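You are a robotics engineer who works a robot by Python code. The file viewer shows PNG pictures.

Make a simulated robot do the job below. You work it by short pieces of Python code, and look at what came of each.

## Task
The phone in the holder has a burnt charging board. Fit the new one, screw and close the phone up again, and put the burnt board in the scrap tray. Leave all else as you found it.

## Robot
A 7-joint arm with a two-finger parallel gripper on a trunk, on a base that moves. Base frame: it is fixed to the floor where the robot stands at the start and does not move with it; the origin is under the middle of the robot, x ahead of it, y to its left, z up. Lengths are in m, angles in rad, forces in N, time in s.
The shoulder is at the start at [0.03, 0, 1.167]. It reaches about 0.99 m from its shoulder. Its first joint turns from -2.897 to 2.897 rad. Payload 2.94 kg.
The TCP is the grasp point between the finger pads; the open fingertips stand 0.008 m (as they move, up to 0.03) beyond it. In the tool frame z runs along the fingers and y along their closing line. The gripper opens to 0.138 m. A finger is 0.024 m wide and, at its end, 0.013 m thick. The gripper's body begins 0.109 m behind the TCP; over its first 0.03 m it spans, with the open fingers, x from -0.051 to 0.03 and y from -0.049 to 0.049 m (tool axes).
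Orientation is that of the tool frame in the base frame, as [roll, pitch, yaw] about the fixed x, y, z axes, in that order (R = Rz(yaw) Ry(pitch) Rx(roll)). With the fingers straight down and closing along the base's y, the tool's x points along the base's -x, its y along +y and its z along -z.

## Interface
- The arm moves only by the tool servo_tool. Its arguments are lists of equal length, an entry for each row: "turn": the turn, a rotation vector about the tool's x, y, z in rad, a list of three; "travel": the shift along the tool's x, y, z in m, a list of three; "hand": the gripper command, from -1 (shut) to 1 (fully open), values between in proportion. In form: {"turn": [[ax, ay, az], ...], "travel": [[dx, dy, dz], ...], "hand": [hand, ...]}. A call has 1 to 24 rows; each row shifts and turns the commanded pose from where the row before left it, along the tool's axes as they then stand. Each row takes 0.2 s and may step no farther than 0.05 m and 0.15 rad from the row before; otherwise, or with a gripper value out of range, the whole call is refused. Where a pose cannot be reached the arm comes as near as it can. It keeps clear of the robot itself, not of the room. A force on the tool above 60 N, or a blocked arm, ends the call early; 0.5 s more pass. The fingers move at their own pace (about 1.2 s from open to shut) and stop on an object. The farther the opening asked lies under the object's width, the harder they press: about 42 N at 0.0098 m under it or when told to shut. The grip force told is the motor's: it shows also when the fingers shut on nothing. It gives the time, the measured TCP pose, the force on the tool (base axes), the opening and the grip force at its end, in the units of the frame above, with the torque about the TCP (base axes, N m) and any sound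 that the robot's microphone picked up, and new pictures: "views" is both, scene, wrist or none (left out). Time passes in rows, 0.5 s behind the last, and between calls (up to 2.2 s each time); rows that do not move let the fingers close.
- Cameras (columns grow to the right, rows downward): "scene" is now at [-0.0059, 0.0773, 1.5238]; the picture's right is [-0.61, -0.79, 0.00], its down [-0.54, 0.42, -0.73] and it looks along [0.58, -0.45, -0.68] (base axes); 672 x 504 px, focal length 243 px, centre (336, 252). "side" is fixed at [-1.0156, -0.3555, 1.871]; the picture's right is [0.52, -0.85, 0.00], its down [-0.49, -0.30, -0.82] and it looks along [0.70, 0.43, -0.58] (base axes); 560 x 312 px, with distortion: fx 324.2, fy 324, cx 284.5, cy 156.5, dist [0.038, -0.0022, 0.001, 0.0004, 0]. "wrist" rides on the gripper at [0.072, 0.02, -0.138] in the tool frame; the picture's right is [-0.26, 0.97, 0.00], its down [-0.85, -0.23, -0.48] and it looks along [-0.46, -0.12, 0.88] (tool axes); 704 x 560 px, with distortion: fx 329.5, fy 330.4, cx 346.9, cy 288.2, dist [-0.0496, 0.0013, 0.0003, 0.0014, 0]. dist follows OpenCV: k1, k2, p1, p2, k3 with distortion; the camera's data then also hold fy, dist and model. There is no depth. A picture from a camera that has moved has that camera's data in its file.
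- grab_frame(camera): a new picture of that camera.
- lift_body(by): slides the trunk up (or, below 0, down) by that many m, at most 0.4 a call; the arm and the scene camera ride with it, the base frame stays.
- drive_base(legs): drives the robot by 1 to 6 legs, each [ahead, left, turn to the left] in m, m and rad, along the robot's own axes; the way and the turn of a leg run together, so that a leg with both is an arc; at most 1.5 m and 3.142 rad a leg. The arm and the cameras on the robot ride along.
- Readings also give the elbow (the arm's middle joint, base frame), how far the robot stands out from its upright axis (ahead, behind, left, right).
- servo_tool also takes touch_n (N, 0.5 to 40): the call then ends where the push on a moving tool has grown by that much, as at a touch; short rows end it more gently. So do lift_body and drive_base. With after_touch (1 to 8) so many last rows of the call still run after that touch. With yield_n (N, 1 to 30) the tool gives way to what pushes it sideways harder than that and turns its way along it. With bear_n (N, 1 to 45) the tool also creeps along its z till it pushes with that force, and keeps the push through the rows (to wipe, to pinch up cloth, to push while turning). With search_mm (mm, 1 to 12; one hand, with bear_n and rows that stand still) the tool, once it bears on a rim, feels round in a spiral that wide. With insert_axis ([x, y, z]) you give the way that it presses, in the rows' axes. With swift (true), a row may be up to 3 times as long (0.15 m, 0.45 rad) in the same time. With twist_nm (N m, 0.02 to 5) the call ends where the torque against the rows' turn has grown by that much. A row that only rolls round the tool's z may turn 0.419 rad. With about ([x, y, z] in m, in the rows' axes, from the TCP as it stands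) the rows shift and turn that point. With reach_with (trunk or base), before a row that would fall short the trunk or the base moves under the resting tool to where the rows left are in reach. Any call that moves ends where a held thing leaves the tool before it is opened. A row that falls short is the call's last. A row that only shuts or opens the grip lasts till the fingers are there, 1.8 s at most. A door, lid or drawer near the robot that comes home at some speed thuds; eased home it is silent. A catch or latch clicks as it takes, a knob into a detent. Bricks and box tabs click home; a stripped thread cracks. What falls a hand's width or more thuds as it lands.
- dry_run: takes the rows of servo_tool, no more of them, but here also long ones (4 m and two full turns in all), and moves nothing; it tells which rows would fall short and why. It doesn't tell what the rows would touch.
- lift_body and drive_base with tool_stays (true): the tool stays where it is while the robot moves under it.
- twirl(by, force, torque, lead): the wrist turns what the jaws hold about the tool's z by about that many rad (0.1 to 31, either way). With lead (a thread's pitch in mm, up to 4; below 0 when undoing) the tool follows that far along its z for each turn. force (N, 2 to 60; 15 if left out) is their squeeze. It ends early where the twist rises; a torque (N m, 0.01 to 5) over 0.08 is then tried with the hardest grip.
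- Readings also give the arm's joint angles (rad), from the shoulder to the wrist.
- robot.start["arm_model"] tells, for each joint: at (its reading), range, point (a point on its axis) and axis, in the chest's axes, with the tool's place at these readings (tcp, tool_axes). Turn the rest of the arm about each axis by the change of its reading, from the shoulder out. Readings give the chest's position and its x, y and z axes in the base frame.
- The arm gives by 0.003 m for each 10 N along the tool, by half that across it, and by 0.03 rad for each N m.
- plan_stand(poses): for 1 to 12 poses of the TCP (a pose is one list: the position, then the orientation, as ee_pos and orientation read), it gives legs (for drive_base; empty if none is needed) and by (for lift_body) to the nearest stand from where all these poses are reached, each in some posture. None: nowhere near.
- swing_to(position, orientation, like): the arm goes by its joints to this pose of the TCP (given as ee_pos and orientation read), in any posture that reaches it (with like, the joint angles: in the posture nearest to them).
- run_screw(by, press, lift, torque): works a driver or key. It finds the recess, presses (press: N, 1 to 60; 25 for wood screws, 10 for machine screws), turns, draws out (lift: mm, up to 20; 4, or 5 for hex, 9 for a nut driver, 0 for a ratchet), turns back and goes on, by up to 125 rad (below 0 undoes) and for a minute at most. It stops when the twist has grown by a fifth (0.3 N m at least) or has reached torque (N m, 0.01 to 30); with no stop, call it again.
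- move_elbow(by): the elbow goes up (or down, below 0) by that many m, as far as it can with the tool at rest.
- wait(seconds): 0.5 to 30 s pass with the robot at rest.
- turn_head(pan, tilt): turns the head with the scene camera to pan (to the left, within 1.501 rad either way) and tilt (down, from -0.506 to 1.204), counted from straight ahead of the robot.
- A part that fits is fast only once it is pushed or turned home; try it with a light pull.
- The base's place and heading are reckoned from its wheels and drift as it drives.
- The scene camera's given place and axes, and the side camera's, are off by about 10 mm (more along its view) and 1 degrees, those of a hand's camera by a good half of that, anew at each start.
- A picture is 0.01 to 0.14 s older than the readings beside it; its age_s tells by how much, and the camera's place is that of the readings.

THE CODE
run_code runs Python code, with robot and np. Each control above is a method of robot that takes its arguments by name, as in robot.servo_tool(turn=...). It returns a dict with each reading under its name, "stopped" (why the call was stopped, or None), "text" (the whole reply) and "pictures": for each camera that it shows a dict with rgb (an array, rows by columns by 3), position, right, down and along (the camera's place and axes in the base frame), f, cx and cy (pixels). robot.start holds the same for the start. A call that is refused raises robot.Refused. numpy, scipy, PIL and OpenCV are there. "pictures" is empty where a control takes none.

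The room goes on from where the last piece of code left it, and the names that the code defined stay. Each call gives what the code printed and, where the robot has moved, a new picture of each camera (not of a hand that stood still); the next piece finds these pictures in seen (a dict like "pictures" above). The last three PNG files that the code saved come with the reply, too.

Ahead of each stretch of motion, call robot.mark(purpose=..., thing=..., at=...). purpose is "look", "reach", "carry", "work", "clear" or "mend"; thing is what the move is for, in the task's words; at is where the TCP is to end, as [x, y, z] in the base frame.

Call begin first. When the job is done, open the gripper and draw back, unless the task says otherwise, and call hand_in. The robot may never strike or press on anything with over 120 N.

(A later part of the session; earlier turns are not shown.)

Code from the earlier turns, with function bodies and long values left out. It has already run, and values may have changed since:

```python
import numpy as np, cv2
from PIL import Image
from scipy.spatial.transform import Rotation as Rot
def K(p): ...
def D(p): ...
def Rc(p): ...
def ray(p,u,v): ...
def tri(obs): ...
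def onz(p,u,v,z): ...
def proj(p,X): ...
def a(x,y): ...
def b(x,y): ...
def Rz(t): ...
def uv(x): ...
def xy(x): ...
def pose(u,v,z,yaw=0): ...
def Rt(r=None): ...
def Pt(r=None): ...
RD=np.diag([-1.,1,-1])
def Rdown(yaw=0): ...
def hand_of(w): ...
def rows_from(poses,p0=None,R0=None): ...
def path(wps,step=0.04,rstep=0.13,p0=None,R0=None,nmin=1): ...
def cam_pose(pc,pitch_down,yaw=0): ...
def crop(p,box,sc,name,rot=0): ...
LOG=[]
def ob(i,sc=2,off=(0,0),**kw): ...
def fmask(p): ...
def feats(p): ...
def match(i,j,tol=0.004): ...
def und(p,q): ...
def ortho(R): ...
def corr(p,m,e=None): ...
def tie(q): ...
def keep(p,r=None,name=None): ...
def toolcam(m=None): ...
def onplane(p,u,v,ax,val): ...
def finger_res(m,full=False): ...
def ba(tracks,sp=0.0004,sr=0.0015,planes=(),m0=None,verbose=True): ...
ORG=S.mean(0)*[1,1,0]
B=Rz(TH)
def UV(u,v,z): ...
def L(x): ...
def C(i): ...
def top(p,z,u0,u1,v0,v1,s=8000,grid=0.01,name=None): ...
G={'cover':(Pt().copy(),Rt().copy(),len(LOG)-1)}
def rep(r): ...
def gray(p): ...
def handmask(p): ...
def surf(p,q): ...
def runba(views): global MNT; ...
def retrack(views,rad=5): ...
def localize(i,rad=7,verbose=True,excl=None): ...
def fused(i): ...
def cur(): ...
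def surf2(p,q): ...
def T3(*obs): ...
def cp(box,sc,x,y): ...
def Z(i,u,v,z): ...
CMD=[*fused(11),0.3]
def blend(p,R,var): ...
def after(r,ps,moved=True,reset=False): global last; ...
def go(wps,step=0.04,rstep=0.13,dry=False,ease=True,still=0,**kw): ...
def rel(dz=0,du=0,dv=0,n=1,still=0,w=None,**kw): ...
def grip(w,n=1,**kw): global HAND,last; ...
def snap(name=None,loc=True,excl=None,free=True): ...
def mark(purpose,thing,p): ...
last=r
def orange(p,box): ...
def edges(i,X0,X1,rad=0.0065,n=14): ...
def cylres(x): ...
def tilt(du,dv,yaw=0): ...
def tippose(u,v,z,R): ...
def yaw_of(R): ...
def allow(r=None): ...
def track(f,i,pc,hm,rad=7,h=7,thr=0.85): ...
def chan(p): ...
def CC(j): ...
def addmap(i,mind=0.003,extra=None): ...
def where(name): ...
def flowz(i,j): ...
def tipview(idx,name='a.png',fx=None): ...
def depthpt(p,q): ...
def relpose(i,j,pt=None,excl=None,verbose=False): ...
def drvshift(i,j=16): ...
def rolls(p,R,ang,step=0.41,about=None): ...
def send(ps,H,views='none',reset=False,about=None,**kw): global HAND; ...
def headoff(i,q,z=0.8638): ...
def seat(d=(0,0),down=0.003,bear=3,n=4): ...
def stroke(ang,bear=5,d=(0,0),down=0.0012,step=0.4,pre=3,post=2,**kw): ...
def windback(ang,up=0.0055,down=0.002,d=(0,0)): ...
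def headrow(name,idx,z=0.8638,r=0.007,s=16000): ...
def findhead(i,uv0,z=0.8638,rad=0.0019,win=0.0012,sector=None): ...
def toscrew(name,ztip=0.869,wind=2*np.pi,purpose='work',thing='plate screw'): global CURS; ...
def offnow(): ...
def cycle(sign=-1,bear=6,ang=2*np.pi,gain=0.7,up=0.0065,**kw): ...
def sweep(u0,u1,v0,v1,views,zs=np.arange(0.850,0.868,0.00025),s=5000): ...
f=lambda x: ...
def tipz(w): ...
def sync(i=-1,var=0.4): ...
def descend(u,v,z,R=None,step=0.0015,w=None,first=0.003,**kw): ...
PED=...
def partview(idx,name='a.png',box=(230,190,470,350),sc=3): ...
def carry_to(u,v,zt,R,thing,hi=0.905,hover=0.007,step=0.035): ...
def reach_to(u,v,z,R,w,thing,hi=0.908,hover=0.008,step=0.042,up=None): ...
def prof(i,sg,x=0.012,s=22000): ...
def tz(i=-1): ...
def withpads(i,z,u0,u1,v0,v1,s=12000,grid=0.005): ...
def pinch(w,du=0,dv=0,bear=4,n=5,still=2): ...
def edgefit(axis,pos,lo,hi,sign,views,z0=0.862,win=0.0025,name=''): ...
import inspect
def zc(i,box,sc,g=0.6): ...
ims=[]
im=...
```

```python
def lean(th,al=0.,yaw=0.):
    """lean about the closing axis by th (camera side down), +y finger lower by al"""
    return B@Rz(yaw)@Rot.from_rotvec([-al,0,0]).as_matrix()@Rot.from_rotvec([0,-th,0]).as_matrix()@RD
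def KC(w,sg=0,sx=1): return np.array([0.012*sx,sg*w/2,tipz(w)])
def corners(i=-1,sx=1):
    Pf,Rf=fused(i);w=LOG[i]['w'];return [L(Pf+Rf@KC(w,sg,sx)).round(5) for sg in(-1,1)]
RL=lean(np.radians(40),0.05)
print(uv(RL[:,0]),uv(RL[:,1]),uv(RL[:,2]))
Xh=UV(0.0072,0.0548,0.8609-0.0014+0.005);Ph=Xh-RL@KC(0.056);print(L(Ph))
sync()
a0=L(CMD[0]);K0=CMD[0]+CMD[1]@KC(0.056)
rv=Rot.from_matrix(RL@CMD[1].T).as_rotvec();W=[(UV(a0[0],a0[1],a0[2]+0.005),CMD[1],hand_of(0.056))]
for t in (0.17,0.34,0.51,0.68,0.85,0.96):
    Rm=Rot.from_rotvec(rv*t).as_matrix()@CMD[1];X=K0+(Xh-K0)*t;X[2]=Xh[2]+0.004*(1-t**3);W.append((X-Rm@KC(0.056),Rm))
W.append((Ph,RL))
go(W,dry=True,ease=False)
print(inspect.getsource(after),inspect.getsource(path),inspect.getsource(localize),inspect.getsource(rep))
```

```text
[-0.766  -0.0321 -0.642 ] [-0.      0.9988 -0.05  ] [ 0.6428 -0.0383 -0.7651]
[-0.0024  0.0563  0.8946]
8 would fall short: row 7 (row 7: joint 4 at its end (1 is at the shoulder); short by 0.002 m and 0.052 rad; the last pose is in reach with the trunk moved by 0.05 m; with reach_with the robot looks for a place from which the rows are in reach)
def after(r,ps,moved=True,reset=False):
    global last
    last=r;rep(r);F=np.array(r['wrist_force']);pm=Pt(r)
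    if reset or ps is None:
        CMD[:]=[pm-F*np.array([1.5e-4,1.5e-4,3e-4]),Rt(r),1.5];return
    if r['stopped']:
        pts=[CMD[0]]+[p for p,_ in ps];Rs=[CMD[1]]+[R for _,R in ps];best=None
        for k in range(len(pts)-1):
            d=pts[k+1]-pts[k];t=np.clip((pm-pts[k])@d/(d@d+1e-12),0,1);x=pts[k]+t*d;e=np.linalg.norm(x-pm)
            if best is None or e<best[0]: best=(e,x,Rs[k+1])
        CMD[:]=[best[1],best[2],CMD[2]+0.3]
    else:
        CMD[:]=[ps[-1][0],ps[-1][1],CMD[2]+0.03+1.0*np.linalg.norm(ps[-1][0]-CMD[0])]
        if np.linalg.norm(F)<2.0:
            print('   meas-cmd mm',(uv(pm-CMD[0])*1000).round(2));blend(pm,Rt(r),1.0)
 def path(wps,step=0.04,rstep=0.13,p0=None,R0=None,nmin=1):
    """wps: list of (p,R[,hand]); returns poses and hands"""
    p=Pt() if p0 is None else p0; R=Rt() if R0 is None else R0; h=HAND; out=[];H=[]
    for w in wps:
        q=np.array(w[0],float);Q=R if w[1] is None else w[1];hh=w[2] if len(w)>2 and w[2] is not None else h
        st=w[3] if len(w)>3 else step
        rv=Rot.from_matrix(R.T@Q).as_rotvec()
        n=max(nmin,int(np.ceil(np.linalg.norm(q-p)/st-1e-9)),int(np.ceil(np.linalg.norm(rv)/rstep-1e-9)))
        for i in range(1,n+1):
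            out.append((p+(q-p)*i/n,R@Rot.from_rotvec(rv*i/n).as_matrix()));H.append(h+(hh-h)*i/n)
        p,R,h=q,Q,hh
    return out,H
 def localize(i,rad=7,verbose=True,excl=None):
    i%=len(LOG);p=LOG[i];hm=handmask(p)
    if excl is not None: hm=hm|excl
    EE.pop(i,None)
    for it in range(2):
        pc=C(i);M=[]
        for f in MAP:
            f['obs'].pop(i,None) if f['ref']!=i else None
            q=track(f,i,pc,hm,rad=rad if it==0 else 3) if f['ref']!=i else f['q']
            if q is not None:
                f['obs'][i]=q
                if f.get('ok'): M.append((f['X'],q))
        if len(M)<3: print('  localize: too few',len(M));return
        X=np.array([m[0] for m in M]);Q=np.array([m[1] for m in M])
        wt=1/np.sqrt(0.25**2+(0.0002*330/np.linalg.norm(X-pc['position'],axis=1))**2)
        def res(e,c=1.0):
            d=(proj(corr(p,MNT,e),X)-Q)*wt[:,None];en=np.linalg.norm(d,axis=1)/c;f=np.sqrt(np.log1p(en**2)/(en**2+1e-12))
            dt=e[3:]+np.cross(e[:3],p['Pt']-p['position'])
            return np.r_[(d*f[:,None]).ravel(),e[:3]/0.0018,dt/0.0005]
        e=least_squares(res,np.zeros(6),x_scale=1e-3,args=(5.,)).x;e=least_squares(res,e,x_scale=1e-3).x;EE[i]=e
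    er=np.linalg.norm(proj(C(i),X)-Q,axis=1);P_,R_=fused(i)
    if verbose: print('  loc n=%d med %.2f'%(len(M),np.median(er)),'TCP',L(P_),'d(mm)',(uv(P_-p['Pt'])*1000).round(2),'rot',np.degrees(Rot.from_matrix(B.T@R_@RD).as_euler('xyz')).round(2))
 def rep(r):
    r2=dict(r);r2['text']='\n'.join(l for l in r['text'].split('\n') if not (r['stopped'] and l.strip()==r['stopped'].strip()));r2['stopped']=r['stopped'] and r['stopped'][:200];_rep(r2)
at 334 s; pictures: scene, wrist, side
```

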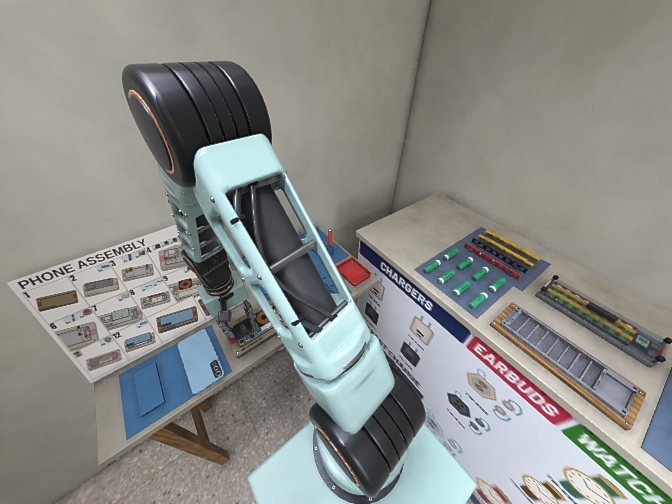

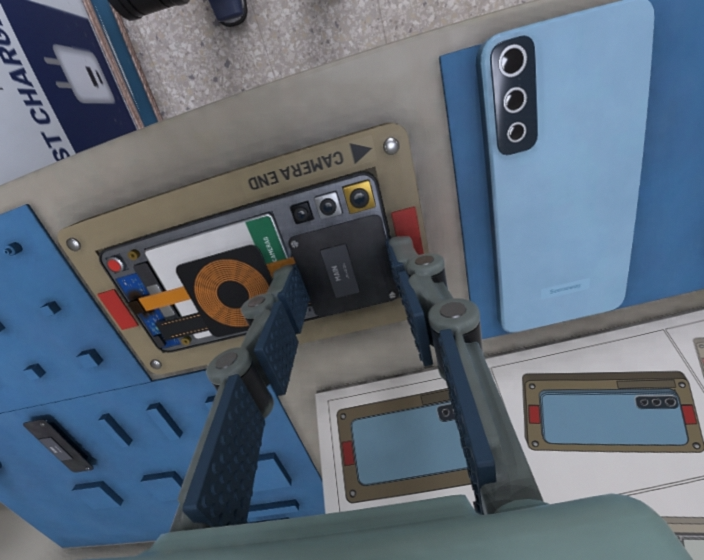

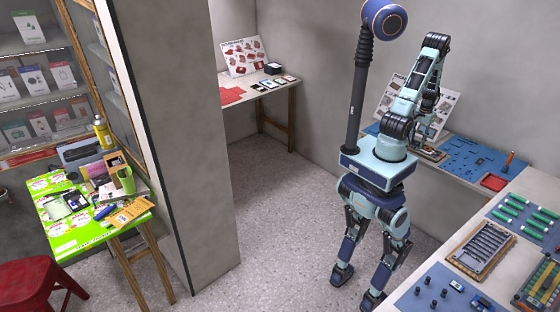

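```python
RL=lean(np.radians(28),0.05)
Xh=UV(0.0066,0.0548,0.8609-0.0014+0.005);Ph=Xh-RL@KC(0.056)
a0=L(CMD[0]);K0=CMD[0]+CMD[1]@KC(0.056)
rv=Rot.from_matrix(RL@CMD[1].T).as_rotvec();W=[(UV(a0[0],a0[1],a0[2]+0.005),CMD[1],hand_of(0.056))]
for t in (0.22,0.46,0.70,0.89,0.98):
    Rm=Rot.from_rotvec(rv*t).as_matrix()@CMD[1];X=K0+(Xh-K0)*t;X[2]=Xh[2]+0.004*(1-t**3);W.append((X-Rm@KC(0.056),Rm))
W.append((Ph,RL))
ps,H=path(W,0.04,0.13,CMD[0],CMD[1]);T,V=rows_from(ps,CMD[0],CMD[1]);d=robot.dry_run(turn=T,travel=V,hand=H)['text'];print(d)
if 'would fall short' not in d:
    mark('mend','MAIN plate',Ph);r=go(W,ease=False);snap('lean hover');print(corners(),r['joints'] if 'joints' in r else r.keys())
    Image.fromarray(zc(-1,(200,150,500,420),4)).save('a.png')
```

```text
every row is in reach
t 335.5 stop: None | uvz [0.0024 0.0562 0.8929] rot [ -2.67 -28.07   1.33] F [ 0.6 -0.7 -0.4] T [ 0.   -0.01  0.03] w 0.0566 ff 0.0
   meas-cmd mm [-1.07 -0.21 -3.04]
snap 89 lean hover
  loc n=36 med 0.18 TCP [0.003  0.0565 0.8934] d(mm) [0.61 0.36 0.5 ] rot [ -2.72 -28.01   1.38]
   fused-cmd mm [-0.13  0.21 -1.62]
[array([0.0062, 0.0269, 0.8632]), array([0.0061, 0.0835, 0.8608])] dict_keys(['stopped', 'text', 'clock', 'ee_pos', 'orientation', 'wrist_force', 'torque', 'width', 'finger_force', 'joint angles', 'elbow', "joints allow a turn about the tool's z of", 'trunk travel left (down, up)', 'robot x, y, heading', 'stands out', 'chest position', 'chest axes', 'head pan, tilt', 'pictures'])
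at 336 s; pictures: scene, wrist, side, a.png
```

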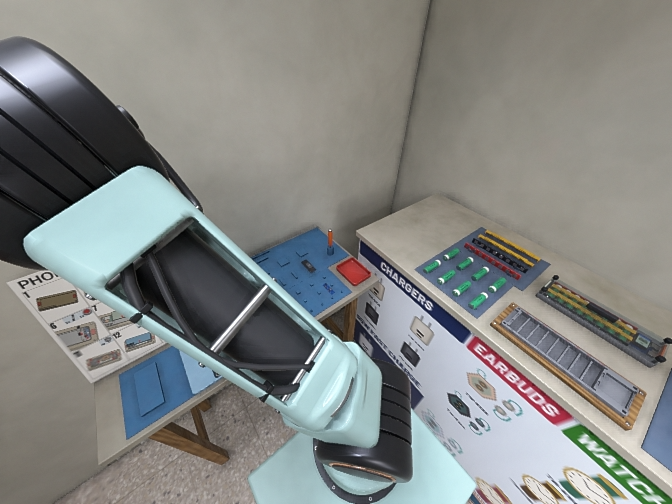

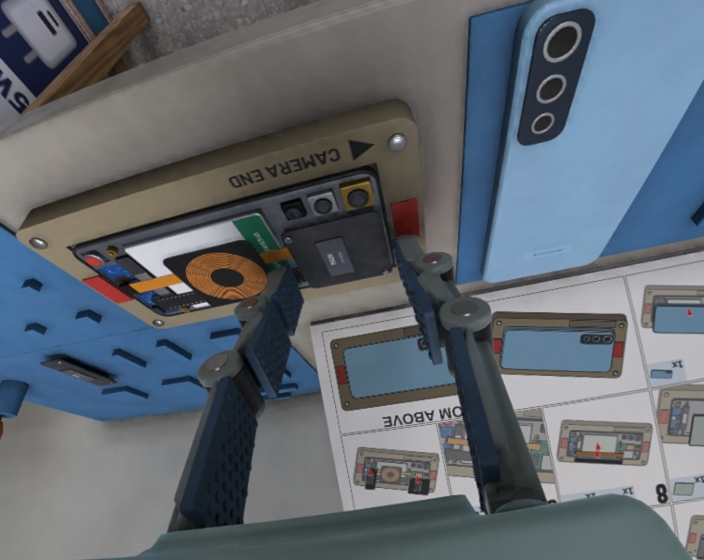

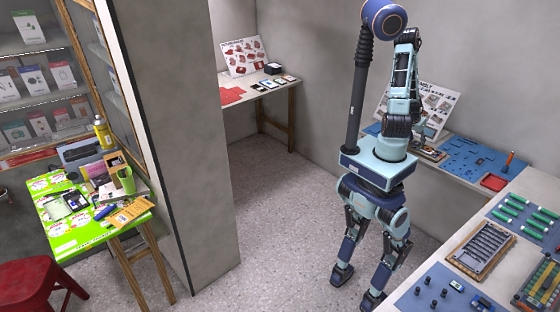

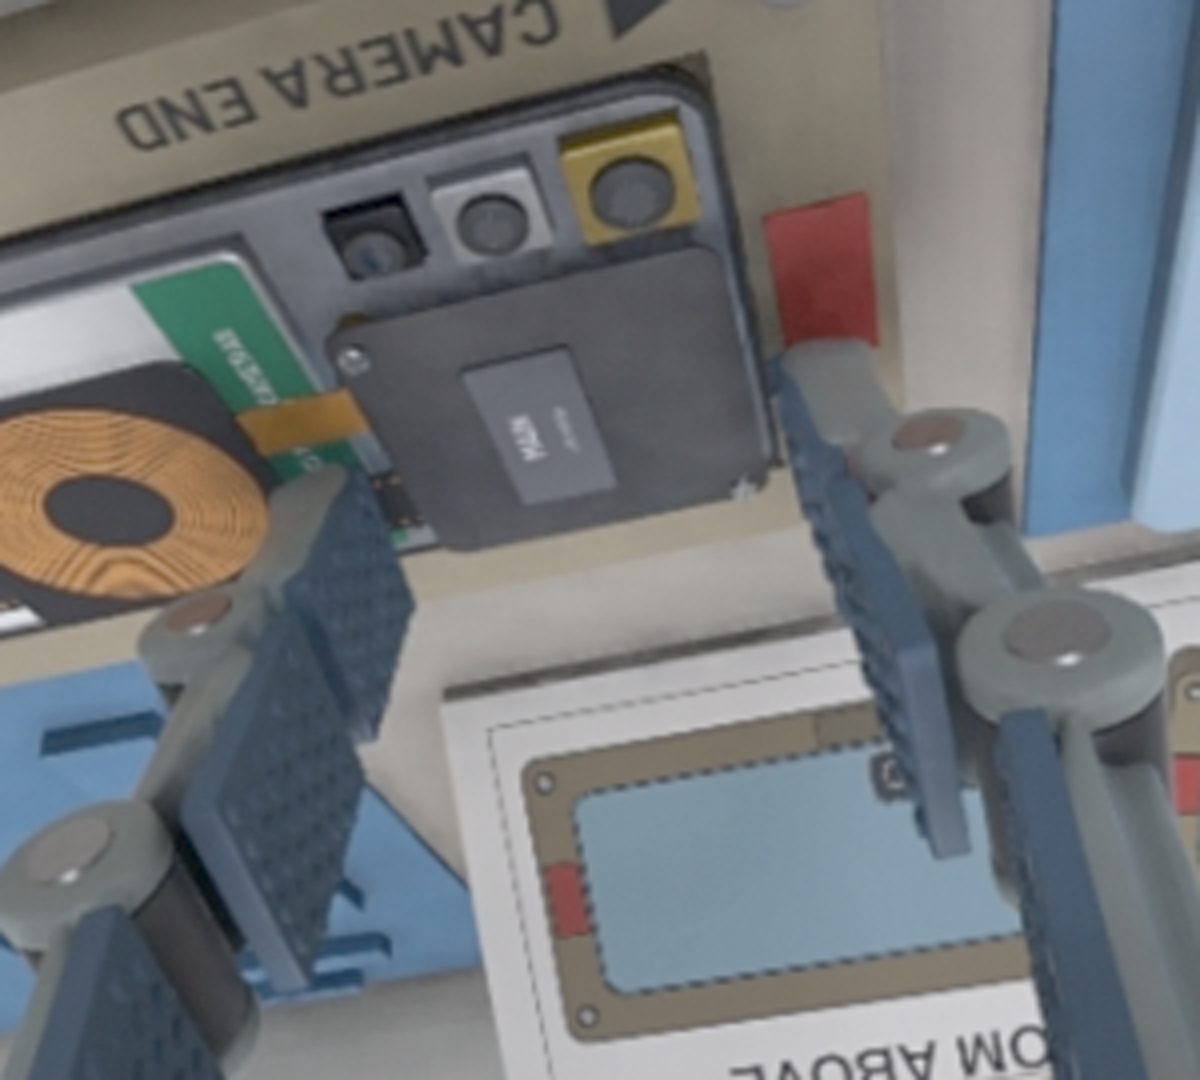

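```python
print(uv(np.array(last['elbow'])-ORG), last['elbow'], np.round(last['joint angles'],2))
sync();a=L(CMD[0]);mark('reach','MAIN plate',UV(a[0],a[1]-0.0004,a[2]-0.003))
r=descend(a[0]+0.0003,a[1]-0.0004,a[2]-0.0055,step=0.0007,first=0.0008,touch_n=2)
snap('lean touch');print(corners())
Image.fromarray(zc(-1,(230,190,450,330),6)).save('a.png')
```

```text
[-0.2402  0.109   1.466 ] [0.4619, -0.0646, 1.466] [-0.72  0.53 -0.47  2.48 -0.11 -0.27  0.46]
t 337.2 stop: stopped in row 6: the force on the tool changed by as much as was asked; the commanded pose now lies on the row's line, as far along as the tool got | uvz [0.0032 0.0556 0.8907] rot [ -2.67 -28.07   1.33] F [ 0.3 -0.5 -0.5] T [0.   0.   0.02] w 0.0566 ff 0.0
snap 90 lean touch
  loc n=33 med 0.16 TCP [0.0037 0.0556 0.8908] d(mm) [0.52 0.01 0.15] rot [ -2.64 -28.04   1.34]
   fused-cmd mm [ 0.41 -0.53  0.15]
[array([0.0069, 0.026 , 0.8606]), array([0.0068, 0.0826, 0.8583])]
at 337 s; pictures: scene, wrist, side, a.png
```

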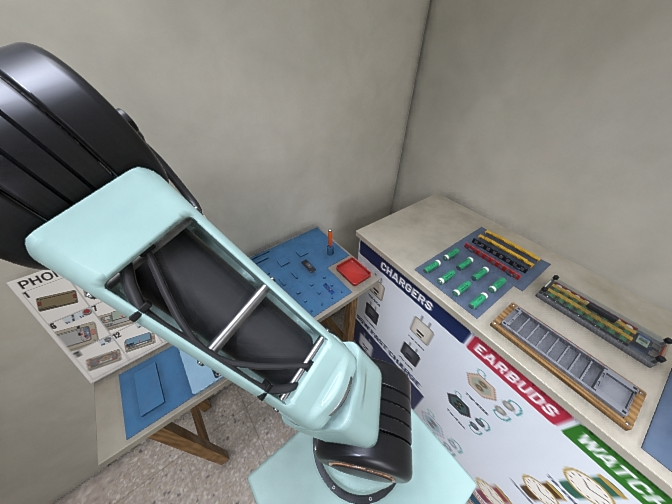

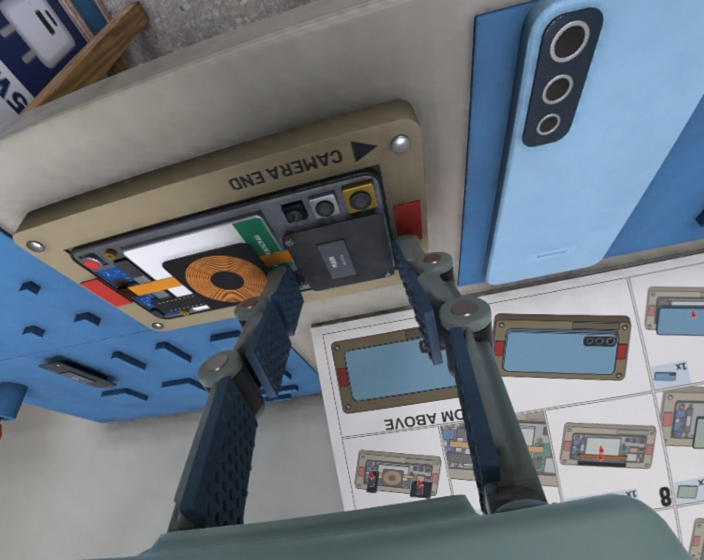

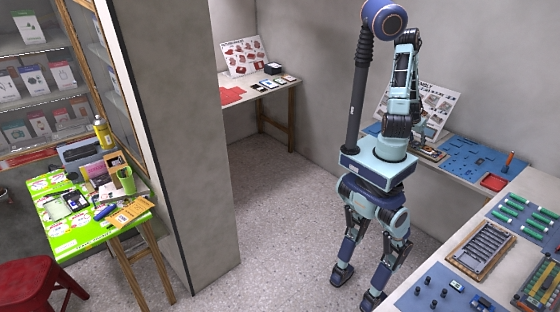

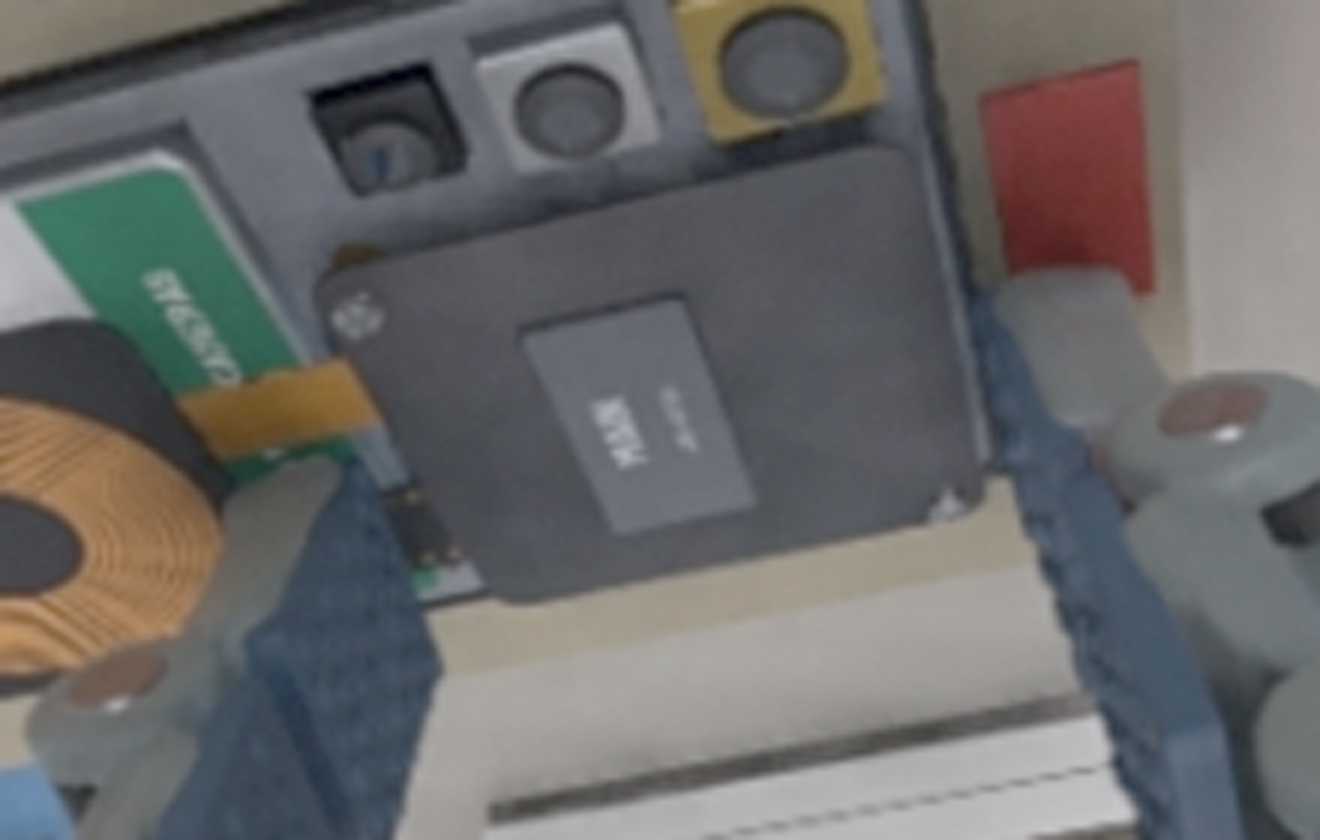

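```python
sync();mark('reach','MAIN plate',CMD[0])
r=rel(dz=-0.001,dv=0.0005,n=2,still=1,w=0.052)
snap('lean near');print(corners())
r=grip(0.0485,n=2)
snap('lean grip');print(corners())
Image.fromarray(np.vstack([zc(-2,(230,220,450,310),6),zc(-1,(230,220,450,310),6)])).save('a.png')
```

```text
t 338.1 stop: None | uvz [0.0031 0.0559 0.8909] rot [ -2.67 -28.07   1.33] F [0.2 0.2 2.6] T [-0.   -0.02 -0.03] w 0.0522 ff 0.4
snap 91 lean near
  loc n=32 med 0.13 TCP [0.0036 0.0559 0.8911] d(mm) [0.5  0.01 0.15] rot [ -2.72 -28.03   1.32]
   fused-cmd mm [-0.11 -0.22  1.21]
[array([0.0069, 0.0285, 0.8605]), array([0.0068, 0.0806, 0.8584])]
t 338.7 stop: None | uvz [0.0032 0.0562 0.8913] rot [ -2.67 -28.13   1.39] F [-0.1  0.7  3.3] T [-0.03  0.02 -0.02] w 0.0512 ff 10.7
   > mean force: [0.42, 0.66, 2.7]
snap 92 lean grip
  loc n=33 med 0.14 TCP [0.0036 0.0564 0.891 ] d(mm) [ 0.4   0.16 -0.28] rot [ -2.68 -28.15   1.39]
   fused-cmd mm [-0.1   0.28  1.17]
[array([0.007 , 0.0295, 0.8604]), array([0.0069, 0.0806, 0.8583])]
at 339 s; pictures: scene, wrist, side, a.png
```

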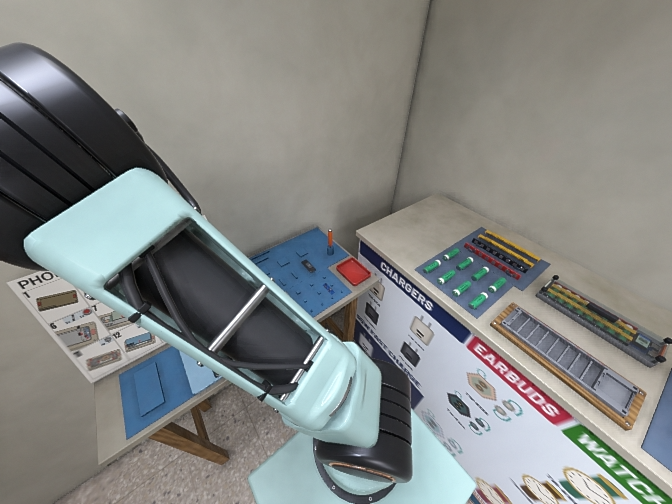

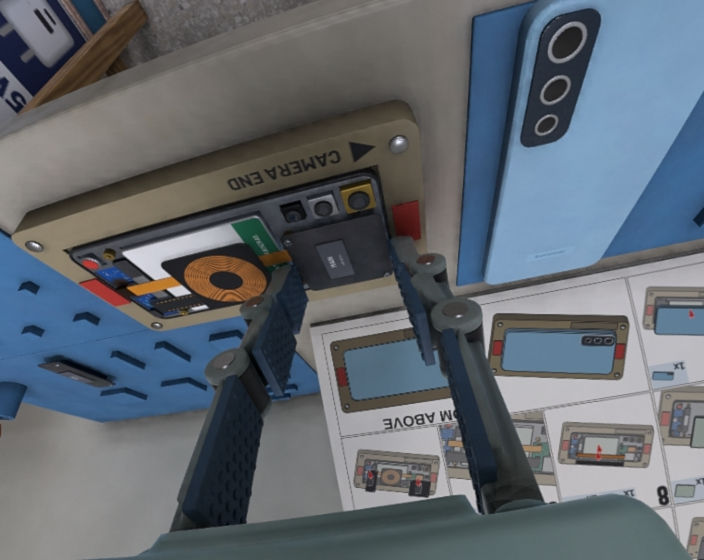

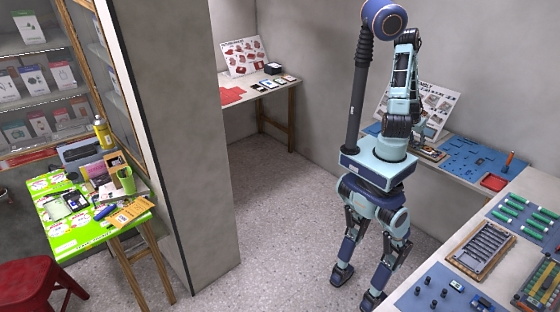

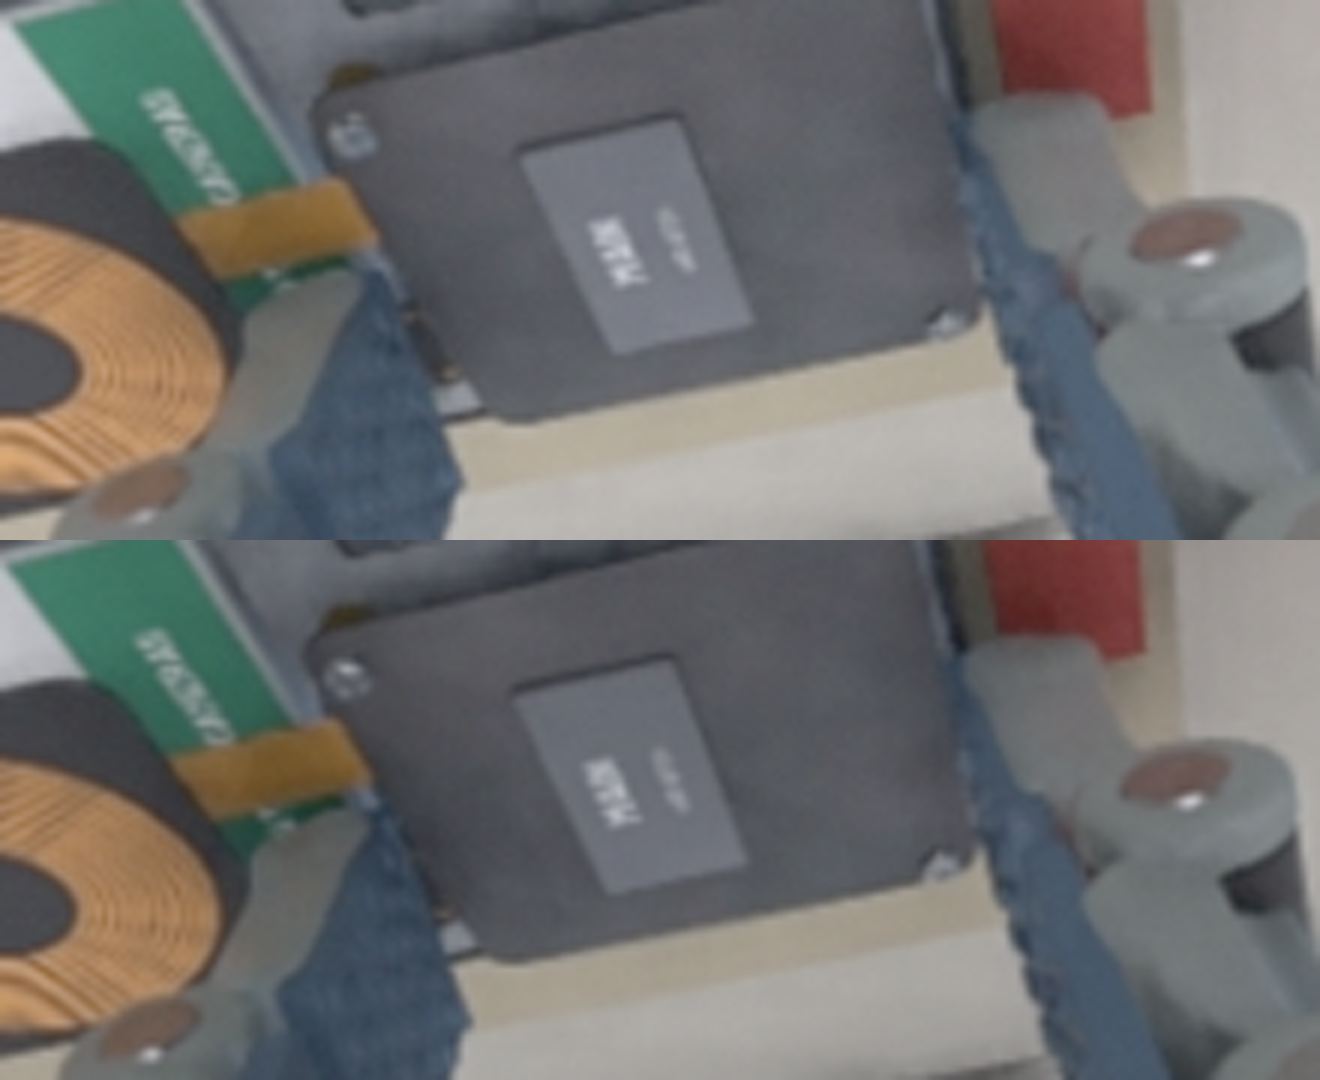

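```python
G['main']=(fused(-1),LOG[-1]['w'],len(LOG)-1)
mark('carry','MAIN plate',CMD[0]+[0,0,0.01])
r=rel(dz=0.010,n=7,touch_n=12)
snap('MAIN lifted');print(corners())
Image.fromarray(np.vstack([zc(-2,(230,200,450,310),6),zc(-1,(230,200,450,310),6)])).save('a.png')
```

```text
t 340.4 stop: None | uvz [0.0037 0.056  0.9016] rot [ -2.73 -28.02   1.33] F [-0.3  0.4 -0.4] T [-0.05  0.   -0.02] w 0.0512 ff 10.8
   > heard: pop
   meas-cmd mm [-0.03 -0.05  1.75]
snap 93 MAIN lifted
  loc n=36 med 0.21 TCP [0.0044 0.0567 0.9005] d(mm) [ 0.68  0.63 -1.11] rot [ -2.71 -27.98   1.3 ]
   fused-cmd mm [0.66 0.59 0.09]
[array([0.0076, 0.0298, 0.8699]), array([0.0076, 0.0809, 0.8678])]
at 340 s; pictures: scene, wrist, side, a.png
```

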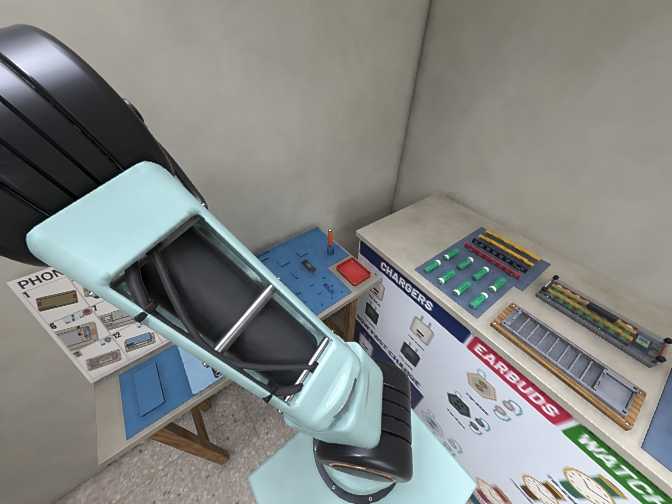

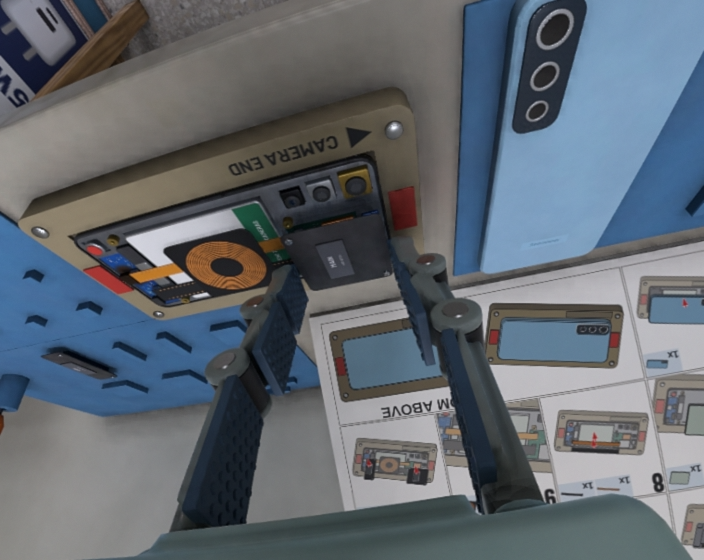

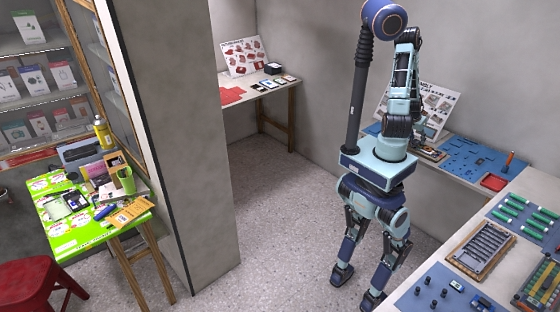

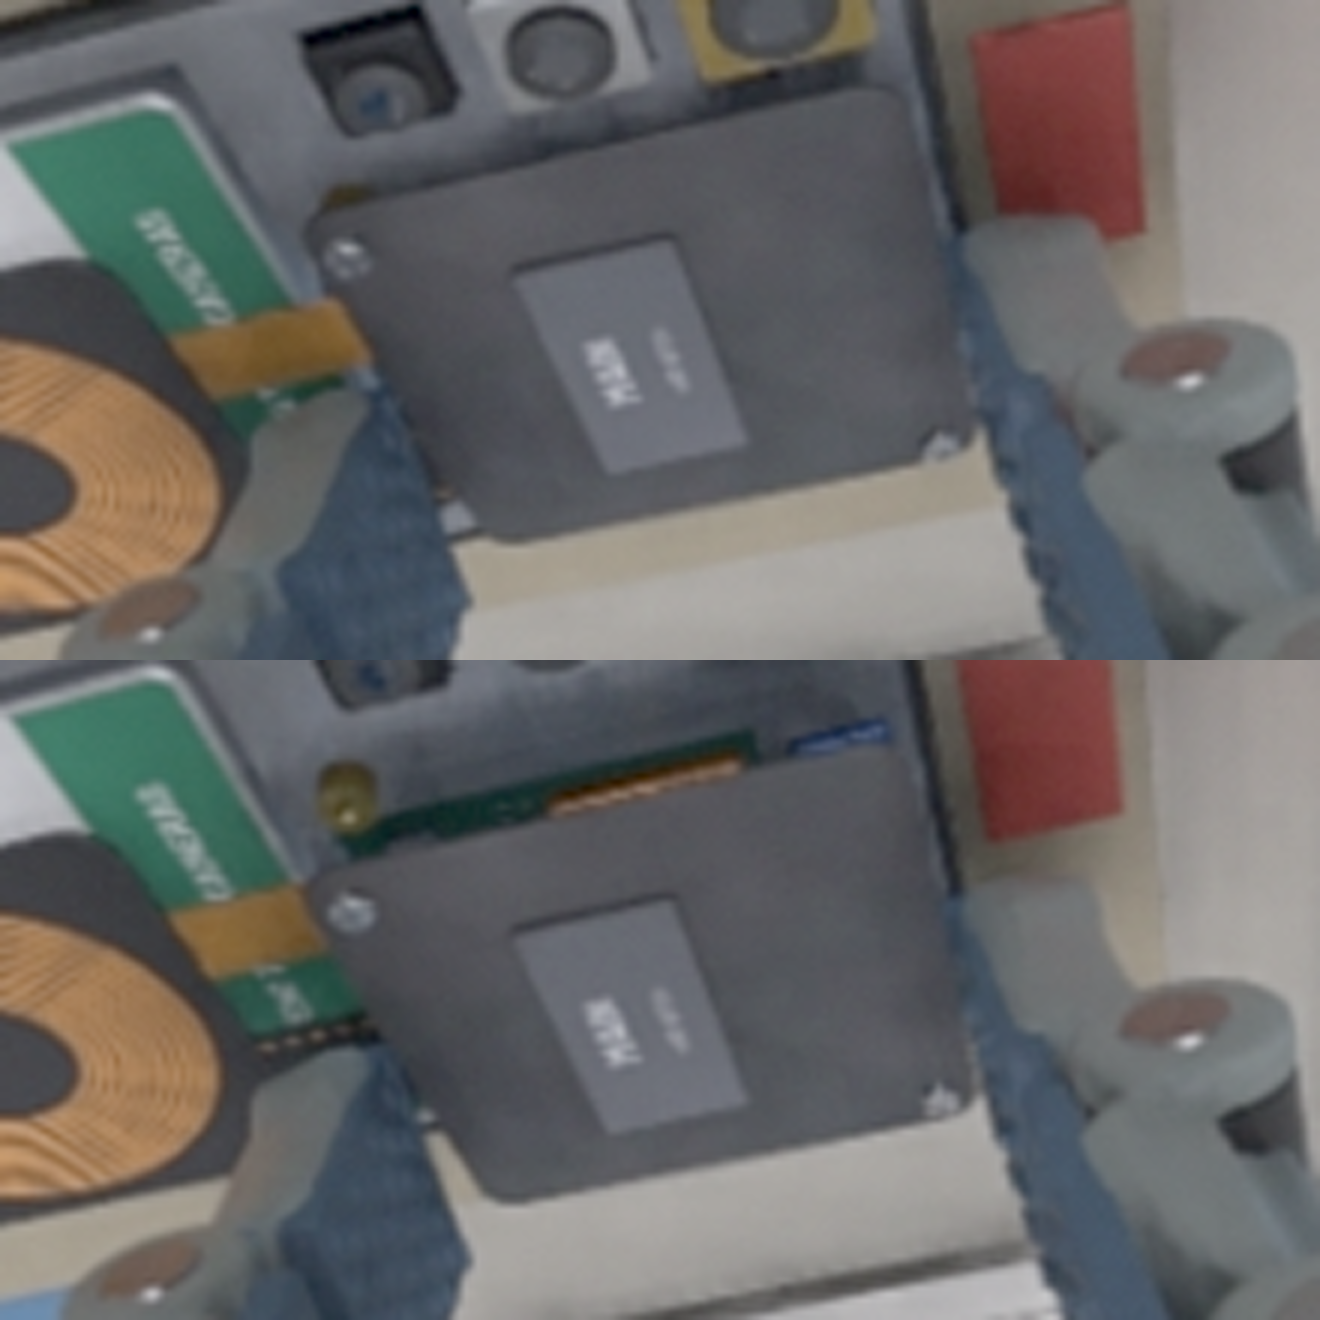

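```python
sync();print(PED)
def gocheck(W,step=0.04,rstep=0.13,**kw):
    ps,H=path(W,step,rstep,CMD[0],CMD[1]);T,V=rows_from(ps,CMD[0],CMD[1]);d=robot.dry_run(turn=T[:24],travel=V[:24],hand=H[:24])['text']
    if 'would fall short' in d: print(d);return None
    return go(W,step,rstep,**kw)
tg=np.array([0.1943-0.0057,-0.180+0.0013,0.8787]);mark('carry','MAIN plate',UV(*tg))
W=[(UV(0.007,0.046,0.906),RL),(UV(0.035,-0.015,0.908),RL),(UV(0.17,-0.162,0.900),RL),(UV(tg[0],tg[1],tg[2]+0.006),RL,None,0.012)]
r=gocheck(W,step=0.032)
snap('MAIN over rest');print(corners())
im=top(C(-1),0.849,0.08,0.30,-0.30,-0.04,4500,0.01);Image.fromarray(im).save('a.png')
```

```text
{'sub': (0.114, -0.245), 'spk': (0.109, -0.18), 'brd': (0.1093, -0.1297), 'mb': (0.1098, -0.0697), 'sq1': (0.1943, -0.18), 'sq2': (0.194, -0.265)}
t 343.6 stop: None | uvz [ 0.1887 -0.1788  0.8863] rot [ -3.36 -28.07   1.73] F [ 0.1  0.6 -0.9] T [-0.04  0.02  0.01] w 0.0512 ff 10.7
   meas-cmd mm [ 0.06 -0.13  1.6 ]
snap 94 MAIN over rest
  loc n=4 med 0.60 TCP [ 0.1879 -0.1785  0.8857] d(mm) [-0.74  0.36 -0.65] rot [ -3.36 -28.05   1.67]
   fused-cmd mm [-0.71  0.29  0.28]
[array([ 0.1913, -0.2057,  0.8554]), array([ 0.1912, -0.1545,  0.8527])]
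at 344 s; pictures: scene, wrist, side, a.png
```

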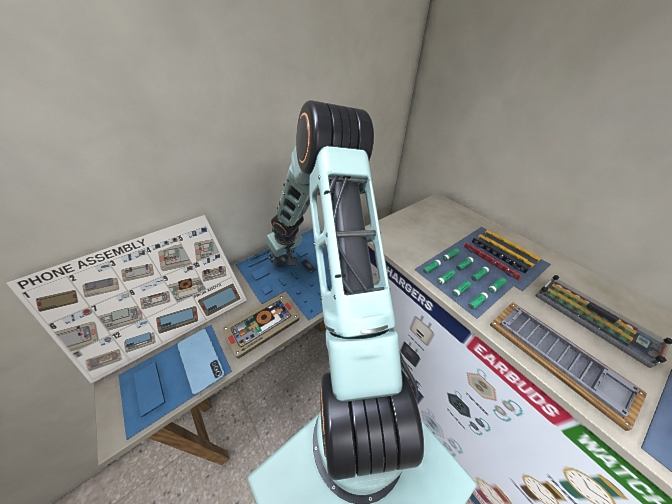

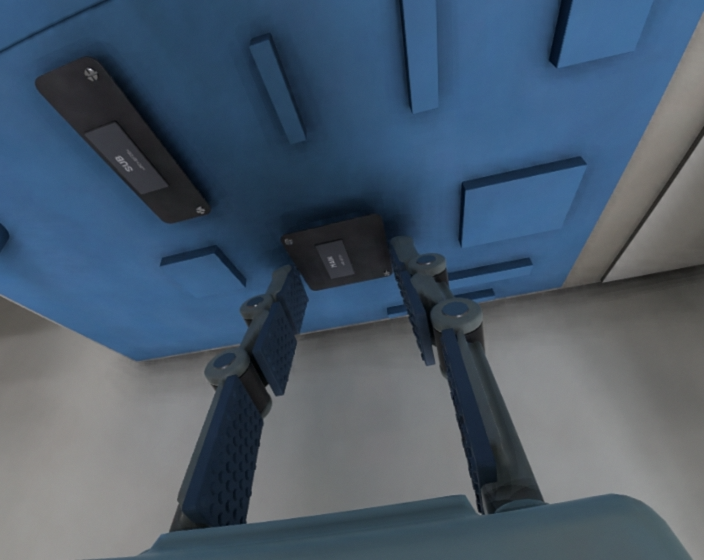

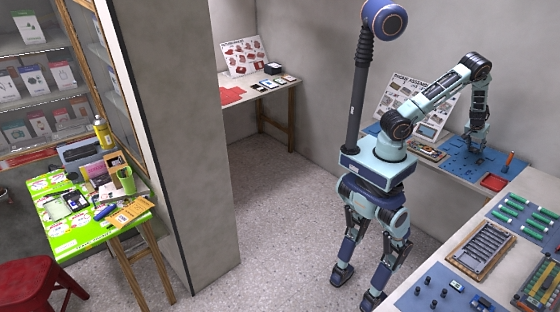

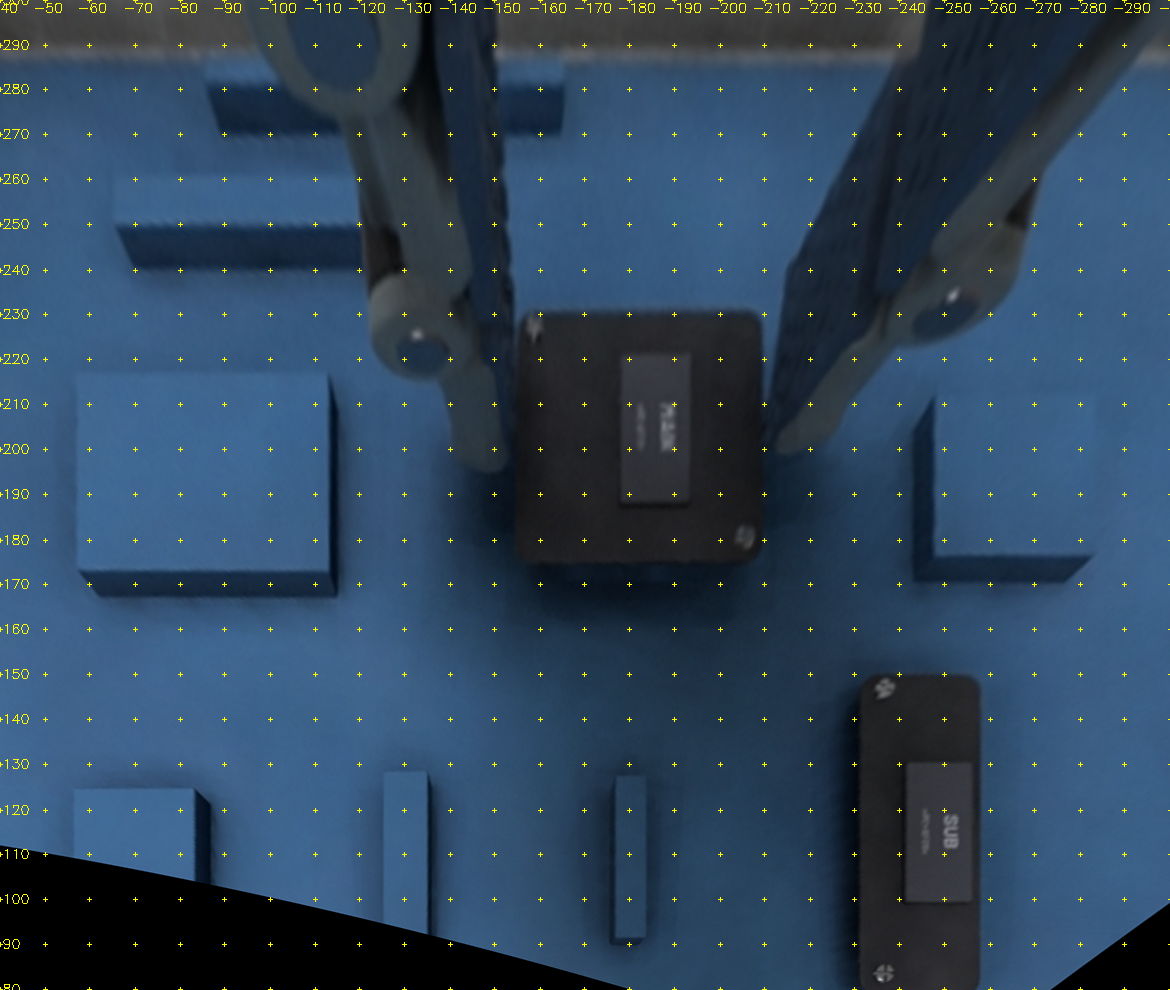

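```python
sync();mark('carry','MAIN plate',UV(*tg))
r=descend(tg[0],tg[1],tg[2]-0.003,R=RL,step=0.001,first=0.003,touch_n=2)
snap('MAIN on rest');print(corners())
Image.fromarray(np.vstack([zc(92,(230,200,450,310),6),zc(-1,(230,200,450,310),6)])).save('a.png')
```

```text
t 345.2 stop: stopped in row 6: the force on the tool changed by as much as was asked; the commanded pose now lies on the row's line, as far along as the tool got | uvz [ 0.1885 -0.1782  0.8789] rot [ -3.59 -28.07   1.68] F [ 0.8 -0.1  0.4] T [ 0.03 -0.02 -0.05] w 0.0512 ff 10.4
snap 95 MAIN on rest
  loc n=4 med 0.40 TCP [ 0.1887 -0.1785  0.8796] d(mm) [ 0.28 -0.3   0.72] rot [ -3.53 -28.14   1.62]
   fused-cmd mm [0.14 0.23 0.72]
[array([ 0.1921, -0.2057,  0.8494]), array([ 0.1921, -0.1546,  0.8466])]
at 345 s; pictures: scene, wrist, side, a.png
```

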